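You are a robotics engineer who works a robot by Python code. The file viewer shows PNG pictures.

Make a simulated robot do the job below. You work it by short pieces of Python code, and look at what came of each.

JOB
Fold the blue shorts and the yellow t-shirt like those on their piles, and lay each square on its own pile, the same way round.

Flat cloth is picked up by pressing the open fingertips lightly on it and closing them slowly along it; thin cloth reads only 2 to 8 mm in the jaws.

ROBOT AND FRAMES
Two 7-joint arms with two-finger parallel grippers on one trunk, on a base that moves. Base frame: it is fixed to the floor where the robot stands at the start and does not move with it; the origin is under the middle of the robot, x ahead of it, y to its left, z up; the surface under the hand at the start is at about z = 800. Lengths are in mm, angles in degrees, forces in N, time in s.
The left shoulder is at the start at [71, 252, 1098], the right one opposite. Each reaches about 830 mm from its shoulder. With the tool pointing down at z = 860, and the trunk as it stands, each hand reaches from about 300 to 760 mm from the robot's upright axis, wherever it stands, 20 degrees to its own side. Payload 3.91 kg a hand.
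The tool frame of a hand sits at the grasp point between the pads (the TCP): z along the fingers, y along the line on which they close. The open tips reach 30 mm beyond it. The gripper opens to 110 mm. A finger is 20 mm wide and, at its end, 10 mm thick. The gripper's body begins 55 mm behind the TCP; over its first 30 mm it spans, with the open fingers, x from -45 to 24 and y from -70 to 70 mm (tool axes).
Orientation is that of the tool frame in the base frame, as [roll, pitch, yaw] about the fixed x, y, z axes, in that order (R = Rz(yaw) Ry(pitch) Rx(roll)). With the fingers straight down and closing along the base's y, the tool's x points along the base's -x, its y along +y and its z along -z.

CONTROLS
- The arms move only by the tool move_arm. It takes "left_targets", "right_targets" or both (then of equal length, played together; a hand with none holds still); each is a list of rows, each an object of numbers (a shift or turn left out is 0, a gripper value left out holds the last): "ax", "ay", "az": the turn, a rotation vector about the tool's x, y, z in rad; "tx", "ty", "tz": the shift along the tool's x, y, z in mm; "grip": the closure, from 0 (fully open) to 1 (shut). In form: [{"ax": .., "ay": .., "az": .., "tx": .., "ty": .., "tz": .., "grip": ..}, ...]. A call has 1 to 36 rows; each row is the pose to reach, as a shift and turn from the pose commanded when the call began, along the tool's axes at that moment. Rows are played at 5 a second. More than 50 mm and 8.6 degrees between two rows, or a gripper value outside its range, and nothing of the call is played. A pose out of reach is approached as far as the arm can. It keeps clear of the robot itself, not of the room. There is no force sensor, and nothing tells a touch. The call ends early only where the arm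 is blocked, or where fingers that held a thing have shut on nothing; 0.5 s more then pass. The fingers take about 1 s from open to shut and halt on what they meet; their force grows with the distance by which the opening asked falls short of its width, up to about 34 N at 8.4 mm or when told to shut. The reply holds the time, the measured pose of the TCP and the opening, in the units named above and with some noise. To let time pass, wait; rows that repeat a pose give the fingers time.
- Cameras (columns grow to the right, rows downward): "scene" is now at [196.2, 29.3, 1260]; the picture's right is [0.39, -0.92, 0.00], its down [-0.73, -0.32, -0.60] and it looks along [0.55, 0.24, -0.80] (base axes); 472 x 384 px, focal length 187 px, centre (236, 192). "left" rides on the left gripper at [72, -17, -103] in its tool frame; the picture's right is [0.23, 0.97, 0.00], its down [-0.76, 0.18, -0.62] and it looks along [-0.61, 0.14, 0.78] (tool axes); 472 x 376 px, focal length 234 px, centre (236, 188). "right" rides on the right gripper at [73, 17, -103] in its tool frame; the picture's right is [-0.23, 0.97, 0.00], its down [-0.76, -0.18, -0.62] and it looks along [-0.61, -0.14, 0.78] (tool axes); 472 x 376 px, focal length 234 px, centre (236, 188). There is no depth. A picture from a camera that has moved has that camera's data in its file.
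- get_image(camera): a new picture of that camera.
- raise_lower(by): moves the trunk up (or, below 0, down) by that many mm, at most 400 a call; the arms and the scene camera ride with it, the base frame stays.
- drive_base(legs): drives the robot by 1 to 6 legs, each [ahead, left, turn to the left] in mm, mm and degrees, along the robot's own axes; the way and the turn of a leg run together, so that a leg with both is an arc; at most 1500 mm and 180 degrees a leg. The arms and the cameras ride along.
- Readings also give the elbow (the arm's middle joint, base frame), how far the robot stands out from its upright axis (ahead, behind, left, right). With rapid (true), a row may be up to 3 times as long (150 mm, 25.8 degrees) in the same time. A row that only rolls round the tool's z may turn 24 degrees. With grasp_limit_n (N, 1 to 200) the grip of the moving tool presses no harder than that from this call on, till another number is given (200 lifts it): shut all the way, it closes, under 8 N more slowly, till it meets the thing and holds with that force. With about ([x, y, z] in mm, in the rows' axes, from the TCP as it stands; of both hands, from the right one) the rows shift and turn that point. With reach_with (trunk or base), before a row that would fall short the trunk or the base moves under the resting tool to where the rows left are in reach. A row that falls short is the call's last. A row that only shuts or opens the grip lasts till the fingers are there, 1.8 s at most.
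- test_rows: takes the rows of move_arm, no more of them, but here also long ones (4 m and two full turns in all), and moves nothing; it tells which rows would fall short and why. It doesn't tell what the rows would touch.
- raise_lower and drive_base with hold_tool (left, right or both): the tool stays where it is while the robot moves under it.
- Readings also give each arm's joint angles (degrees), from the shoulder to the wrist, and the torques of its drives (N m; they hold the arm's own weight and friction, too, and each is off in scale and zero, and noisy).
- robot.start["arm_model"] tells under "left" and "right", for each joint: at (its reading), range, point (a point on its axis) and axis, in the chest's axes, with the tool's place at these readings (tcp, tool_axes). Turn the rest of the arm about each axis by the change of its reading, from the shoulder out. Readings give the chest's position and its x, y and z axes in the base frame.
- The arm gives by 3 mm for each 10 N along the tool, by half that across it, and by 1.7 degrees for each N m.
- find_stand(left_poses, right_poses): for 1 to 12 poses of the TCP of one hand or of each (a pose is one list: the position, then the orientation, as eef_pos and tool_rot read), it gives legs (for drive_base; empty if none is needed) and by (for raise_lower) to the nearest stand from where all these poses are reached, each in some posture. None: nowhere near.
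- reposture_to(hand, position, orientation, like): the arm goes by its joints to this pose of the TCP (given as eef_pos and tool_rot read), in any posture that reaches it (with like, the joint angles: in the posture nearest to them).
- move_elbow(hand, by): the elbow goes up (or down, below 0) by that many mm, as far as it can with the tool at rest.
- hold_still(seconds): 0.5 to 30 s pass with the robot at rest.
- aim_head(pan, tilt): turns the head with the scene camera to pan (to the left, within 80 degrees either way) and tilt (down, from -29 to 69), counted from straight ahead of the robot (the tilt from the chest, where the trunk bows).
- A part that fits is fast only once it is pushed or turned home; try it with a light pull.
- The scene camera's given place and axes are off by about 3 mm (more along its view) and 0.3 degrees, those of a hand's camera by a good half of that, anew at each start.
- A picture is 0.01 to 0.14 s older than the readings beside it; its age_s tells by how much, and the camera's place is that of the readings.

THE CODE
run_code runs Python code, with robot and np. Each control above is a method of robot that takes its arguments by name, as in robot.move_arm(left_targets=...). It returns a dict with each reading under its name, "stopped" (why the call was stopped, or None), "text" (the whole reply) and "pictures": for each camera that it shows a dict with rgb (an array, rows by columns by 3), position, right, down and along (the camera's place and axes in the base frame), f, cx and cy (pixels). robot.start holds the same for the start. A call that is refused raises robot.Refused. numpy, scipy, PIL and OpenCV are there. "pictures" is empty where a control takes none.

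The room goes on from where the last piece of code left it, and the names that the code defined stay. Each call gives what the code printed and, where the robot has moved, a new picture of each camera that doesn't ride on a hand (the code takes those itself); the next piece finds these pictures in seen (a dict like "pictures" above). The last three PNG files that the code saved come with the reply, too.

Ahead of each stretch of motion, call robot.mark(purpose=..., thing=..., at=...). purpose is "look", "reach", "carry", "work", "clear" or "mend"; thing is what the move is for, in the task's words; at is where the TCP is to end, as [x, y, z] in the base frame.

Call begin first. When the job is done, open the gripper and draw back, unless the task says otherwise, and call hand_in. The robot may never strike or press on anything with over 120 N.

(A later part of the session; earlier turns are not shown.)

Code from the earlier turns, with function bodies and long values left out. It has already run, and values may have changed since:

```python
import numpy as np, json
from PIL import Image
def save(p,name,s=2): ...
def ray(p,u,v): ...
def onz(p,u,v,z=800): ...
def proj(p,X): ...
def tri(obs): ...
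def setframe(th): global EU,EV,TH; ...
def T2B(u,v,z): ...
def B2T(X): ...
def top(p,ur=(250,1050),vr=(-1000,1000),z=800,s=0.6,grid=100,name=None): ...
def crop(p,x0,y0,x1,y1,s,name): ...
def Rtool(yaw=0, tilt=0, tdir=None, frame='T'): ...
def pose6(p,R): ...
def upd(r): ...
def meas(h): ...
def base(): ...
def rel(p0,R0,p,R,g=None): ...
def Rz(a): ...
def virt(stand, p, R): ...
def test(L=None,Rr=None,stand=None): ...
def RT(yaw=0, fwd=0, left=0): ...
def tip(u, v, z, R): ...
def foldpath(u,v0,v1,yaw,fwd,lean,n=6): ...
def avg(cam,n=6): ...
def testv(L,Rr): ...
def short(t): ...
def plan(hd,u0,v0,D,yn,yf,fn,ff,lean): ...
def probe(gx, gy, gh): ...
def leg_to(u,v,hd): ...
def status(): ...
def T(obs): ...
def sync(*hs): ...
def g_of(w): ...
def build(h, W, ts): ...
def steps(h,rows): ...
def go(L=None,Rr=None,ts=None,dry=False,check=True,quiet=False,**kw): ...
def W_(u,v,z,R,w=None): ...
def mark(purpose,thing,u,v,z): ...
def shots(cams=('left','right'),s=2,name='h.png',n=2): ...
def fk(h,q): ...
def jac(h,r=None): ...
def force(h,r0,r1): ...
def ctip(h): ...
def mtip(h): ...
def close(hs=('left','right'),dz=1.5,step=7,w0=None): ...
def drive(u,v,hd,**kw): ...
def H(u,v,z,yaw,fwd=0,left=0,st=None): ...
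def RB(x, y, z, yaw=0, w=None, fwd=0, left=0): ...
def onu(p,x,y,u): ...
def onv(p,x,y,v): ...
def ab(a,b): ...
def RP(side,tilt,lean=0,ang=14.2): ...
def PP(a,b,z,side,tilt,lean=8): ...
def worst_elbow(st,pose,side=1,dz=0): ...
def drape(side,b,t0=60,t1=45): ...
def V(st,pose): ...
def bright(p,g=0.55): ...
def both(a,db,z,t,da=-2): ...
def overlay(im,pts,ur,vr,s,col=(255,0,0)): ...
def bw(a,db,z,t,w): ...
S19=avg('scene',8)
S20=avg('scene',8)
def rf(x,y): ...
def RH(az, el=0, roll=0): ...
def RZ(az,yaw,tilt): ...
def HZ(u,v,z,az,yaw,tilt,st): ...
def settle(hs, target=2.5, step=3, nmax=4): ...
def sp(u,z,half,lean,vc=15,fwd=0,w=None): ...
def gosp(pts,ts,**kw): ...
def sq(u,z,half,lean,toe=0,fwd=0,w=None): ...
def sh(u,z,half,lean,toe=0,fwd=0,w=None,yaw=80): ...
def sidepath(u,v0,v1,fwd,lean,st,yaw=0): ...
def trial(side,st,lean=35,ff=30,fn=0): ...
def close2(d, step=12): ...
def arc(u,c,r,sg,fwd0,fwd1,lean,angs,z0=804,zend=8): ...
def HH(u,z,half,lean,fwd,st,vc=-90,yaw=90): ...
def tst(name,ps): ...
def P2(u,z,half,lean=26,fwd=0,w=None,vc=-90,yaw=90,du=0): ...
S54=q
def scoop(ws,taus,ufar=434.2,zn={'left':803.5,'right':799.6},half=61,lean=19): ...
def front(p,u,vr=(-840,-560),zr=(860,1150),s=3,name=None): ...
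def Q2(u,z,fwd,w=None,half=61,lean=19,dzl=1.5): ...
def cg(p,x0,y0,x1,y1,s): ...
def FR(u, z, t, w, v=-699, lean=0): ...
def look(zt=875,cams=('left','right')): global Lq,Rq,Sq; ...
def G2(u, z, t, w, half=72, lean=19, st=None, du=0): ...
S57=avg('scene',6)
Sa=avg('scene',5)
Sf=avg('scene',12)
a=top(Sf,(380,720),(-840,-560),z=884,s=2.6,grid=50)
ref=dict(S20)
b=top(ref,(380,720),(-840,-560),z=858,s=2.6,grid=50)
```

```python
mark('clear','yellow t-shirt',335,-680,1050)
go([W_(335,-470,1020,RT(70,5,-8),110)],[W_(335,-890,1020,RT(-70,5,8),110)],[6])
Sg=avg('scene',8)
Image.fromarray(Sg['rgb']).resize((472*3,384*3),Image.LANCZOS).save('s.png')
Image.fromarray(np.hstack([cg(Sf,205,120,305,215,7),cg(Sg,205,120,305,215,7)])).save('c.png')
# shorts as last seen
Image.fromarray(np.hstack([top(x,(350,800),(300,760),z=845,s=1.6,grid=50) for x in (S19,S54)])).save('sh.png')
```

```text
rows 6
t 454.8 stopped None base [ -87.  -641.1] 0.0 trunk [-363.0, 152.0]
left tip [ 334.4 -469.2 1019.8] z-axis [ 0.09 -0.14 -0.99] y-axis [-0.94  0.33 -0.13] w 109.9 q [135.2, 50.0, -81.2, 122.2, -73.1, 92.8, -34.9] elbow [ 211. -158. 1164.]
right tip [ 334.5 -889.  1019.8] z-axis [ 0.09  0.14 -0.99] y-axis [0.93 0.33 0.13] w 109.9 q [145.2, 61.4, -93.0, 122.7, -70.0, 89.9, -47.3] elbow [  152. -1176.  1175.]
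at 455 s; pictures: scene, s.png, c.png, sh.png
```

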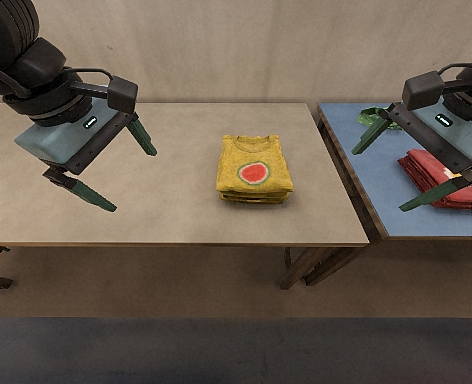

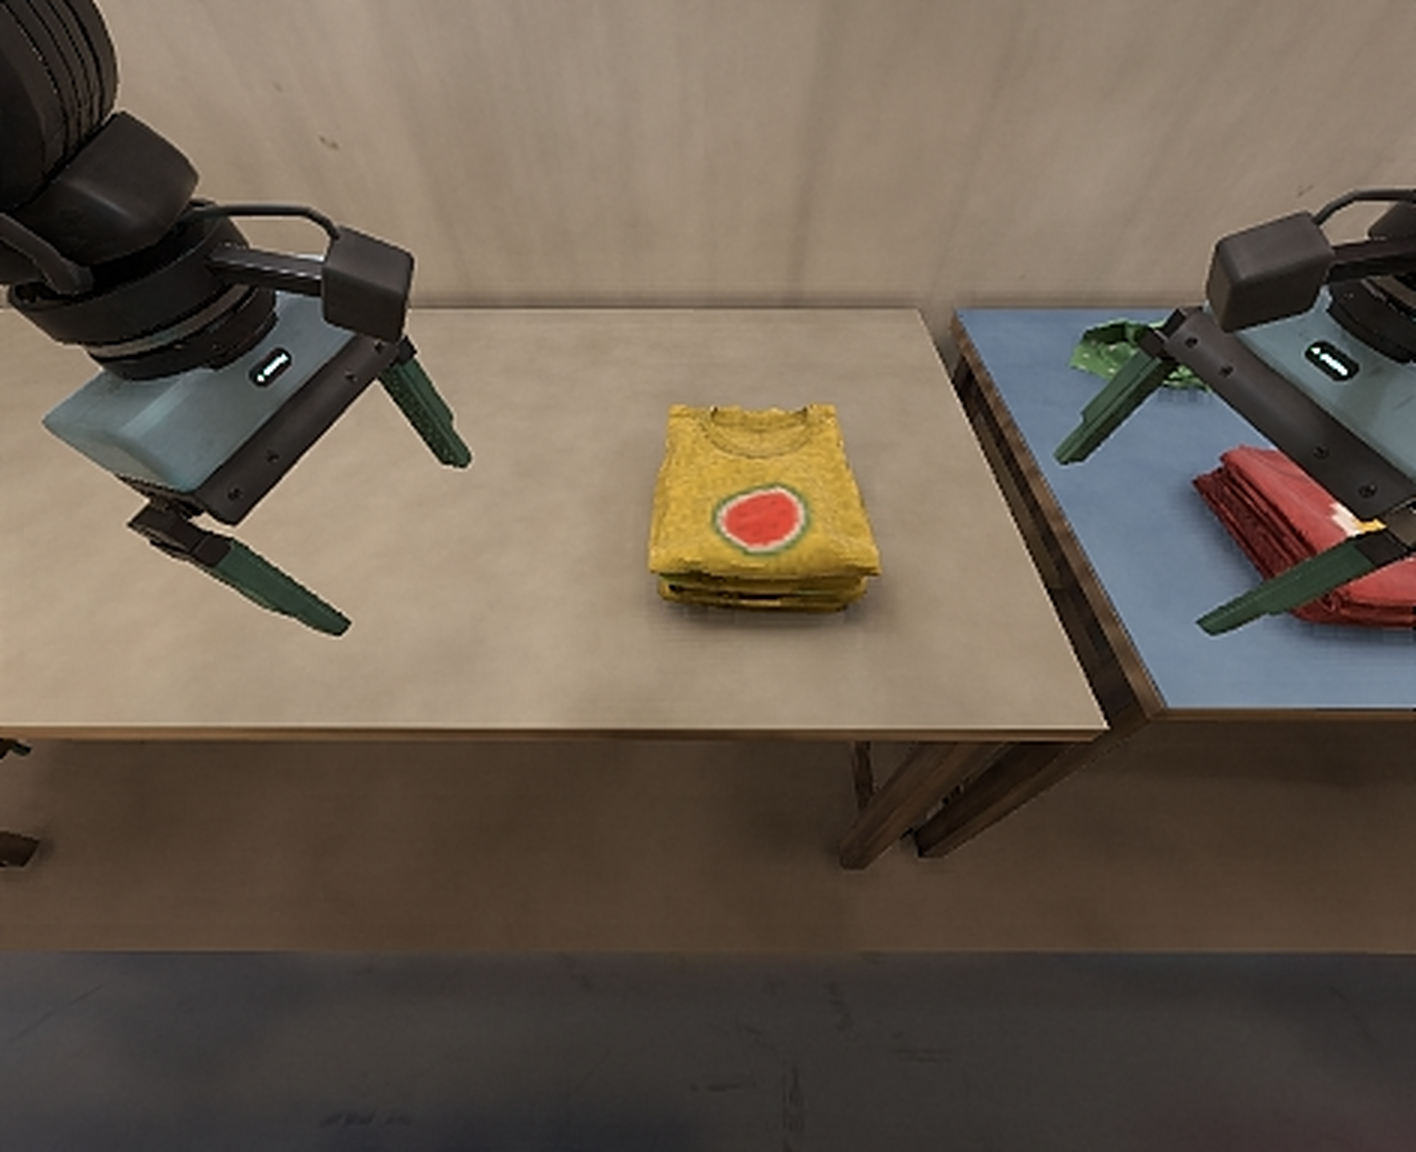

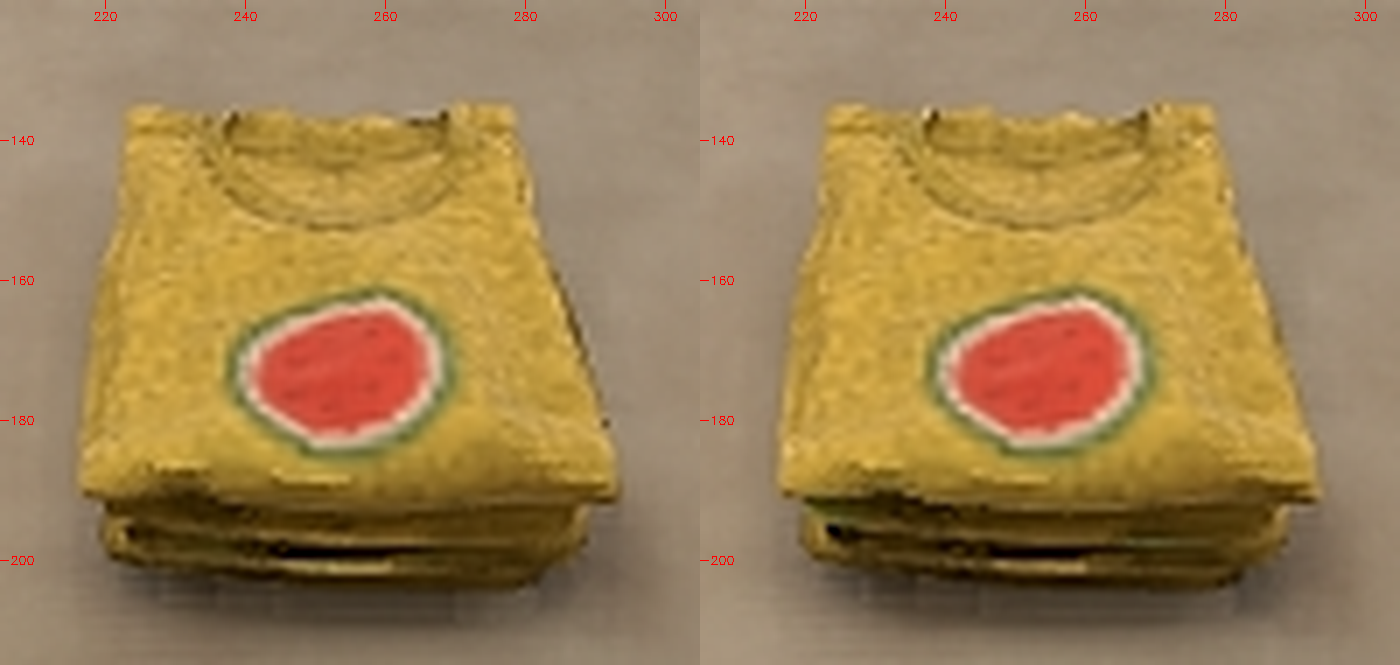

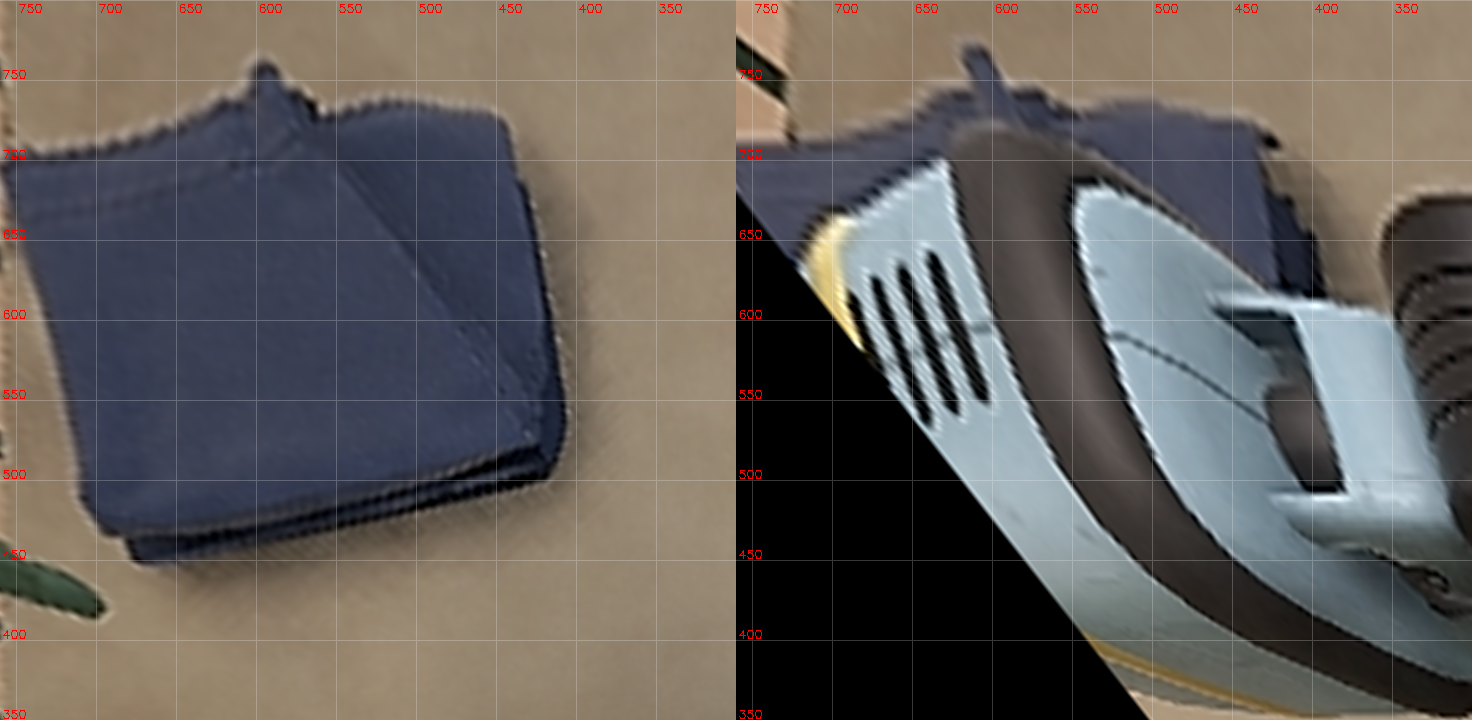

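Request:
hand_in()

```text
Handed in.
```

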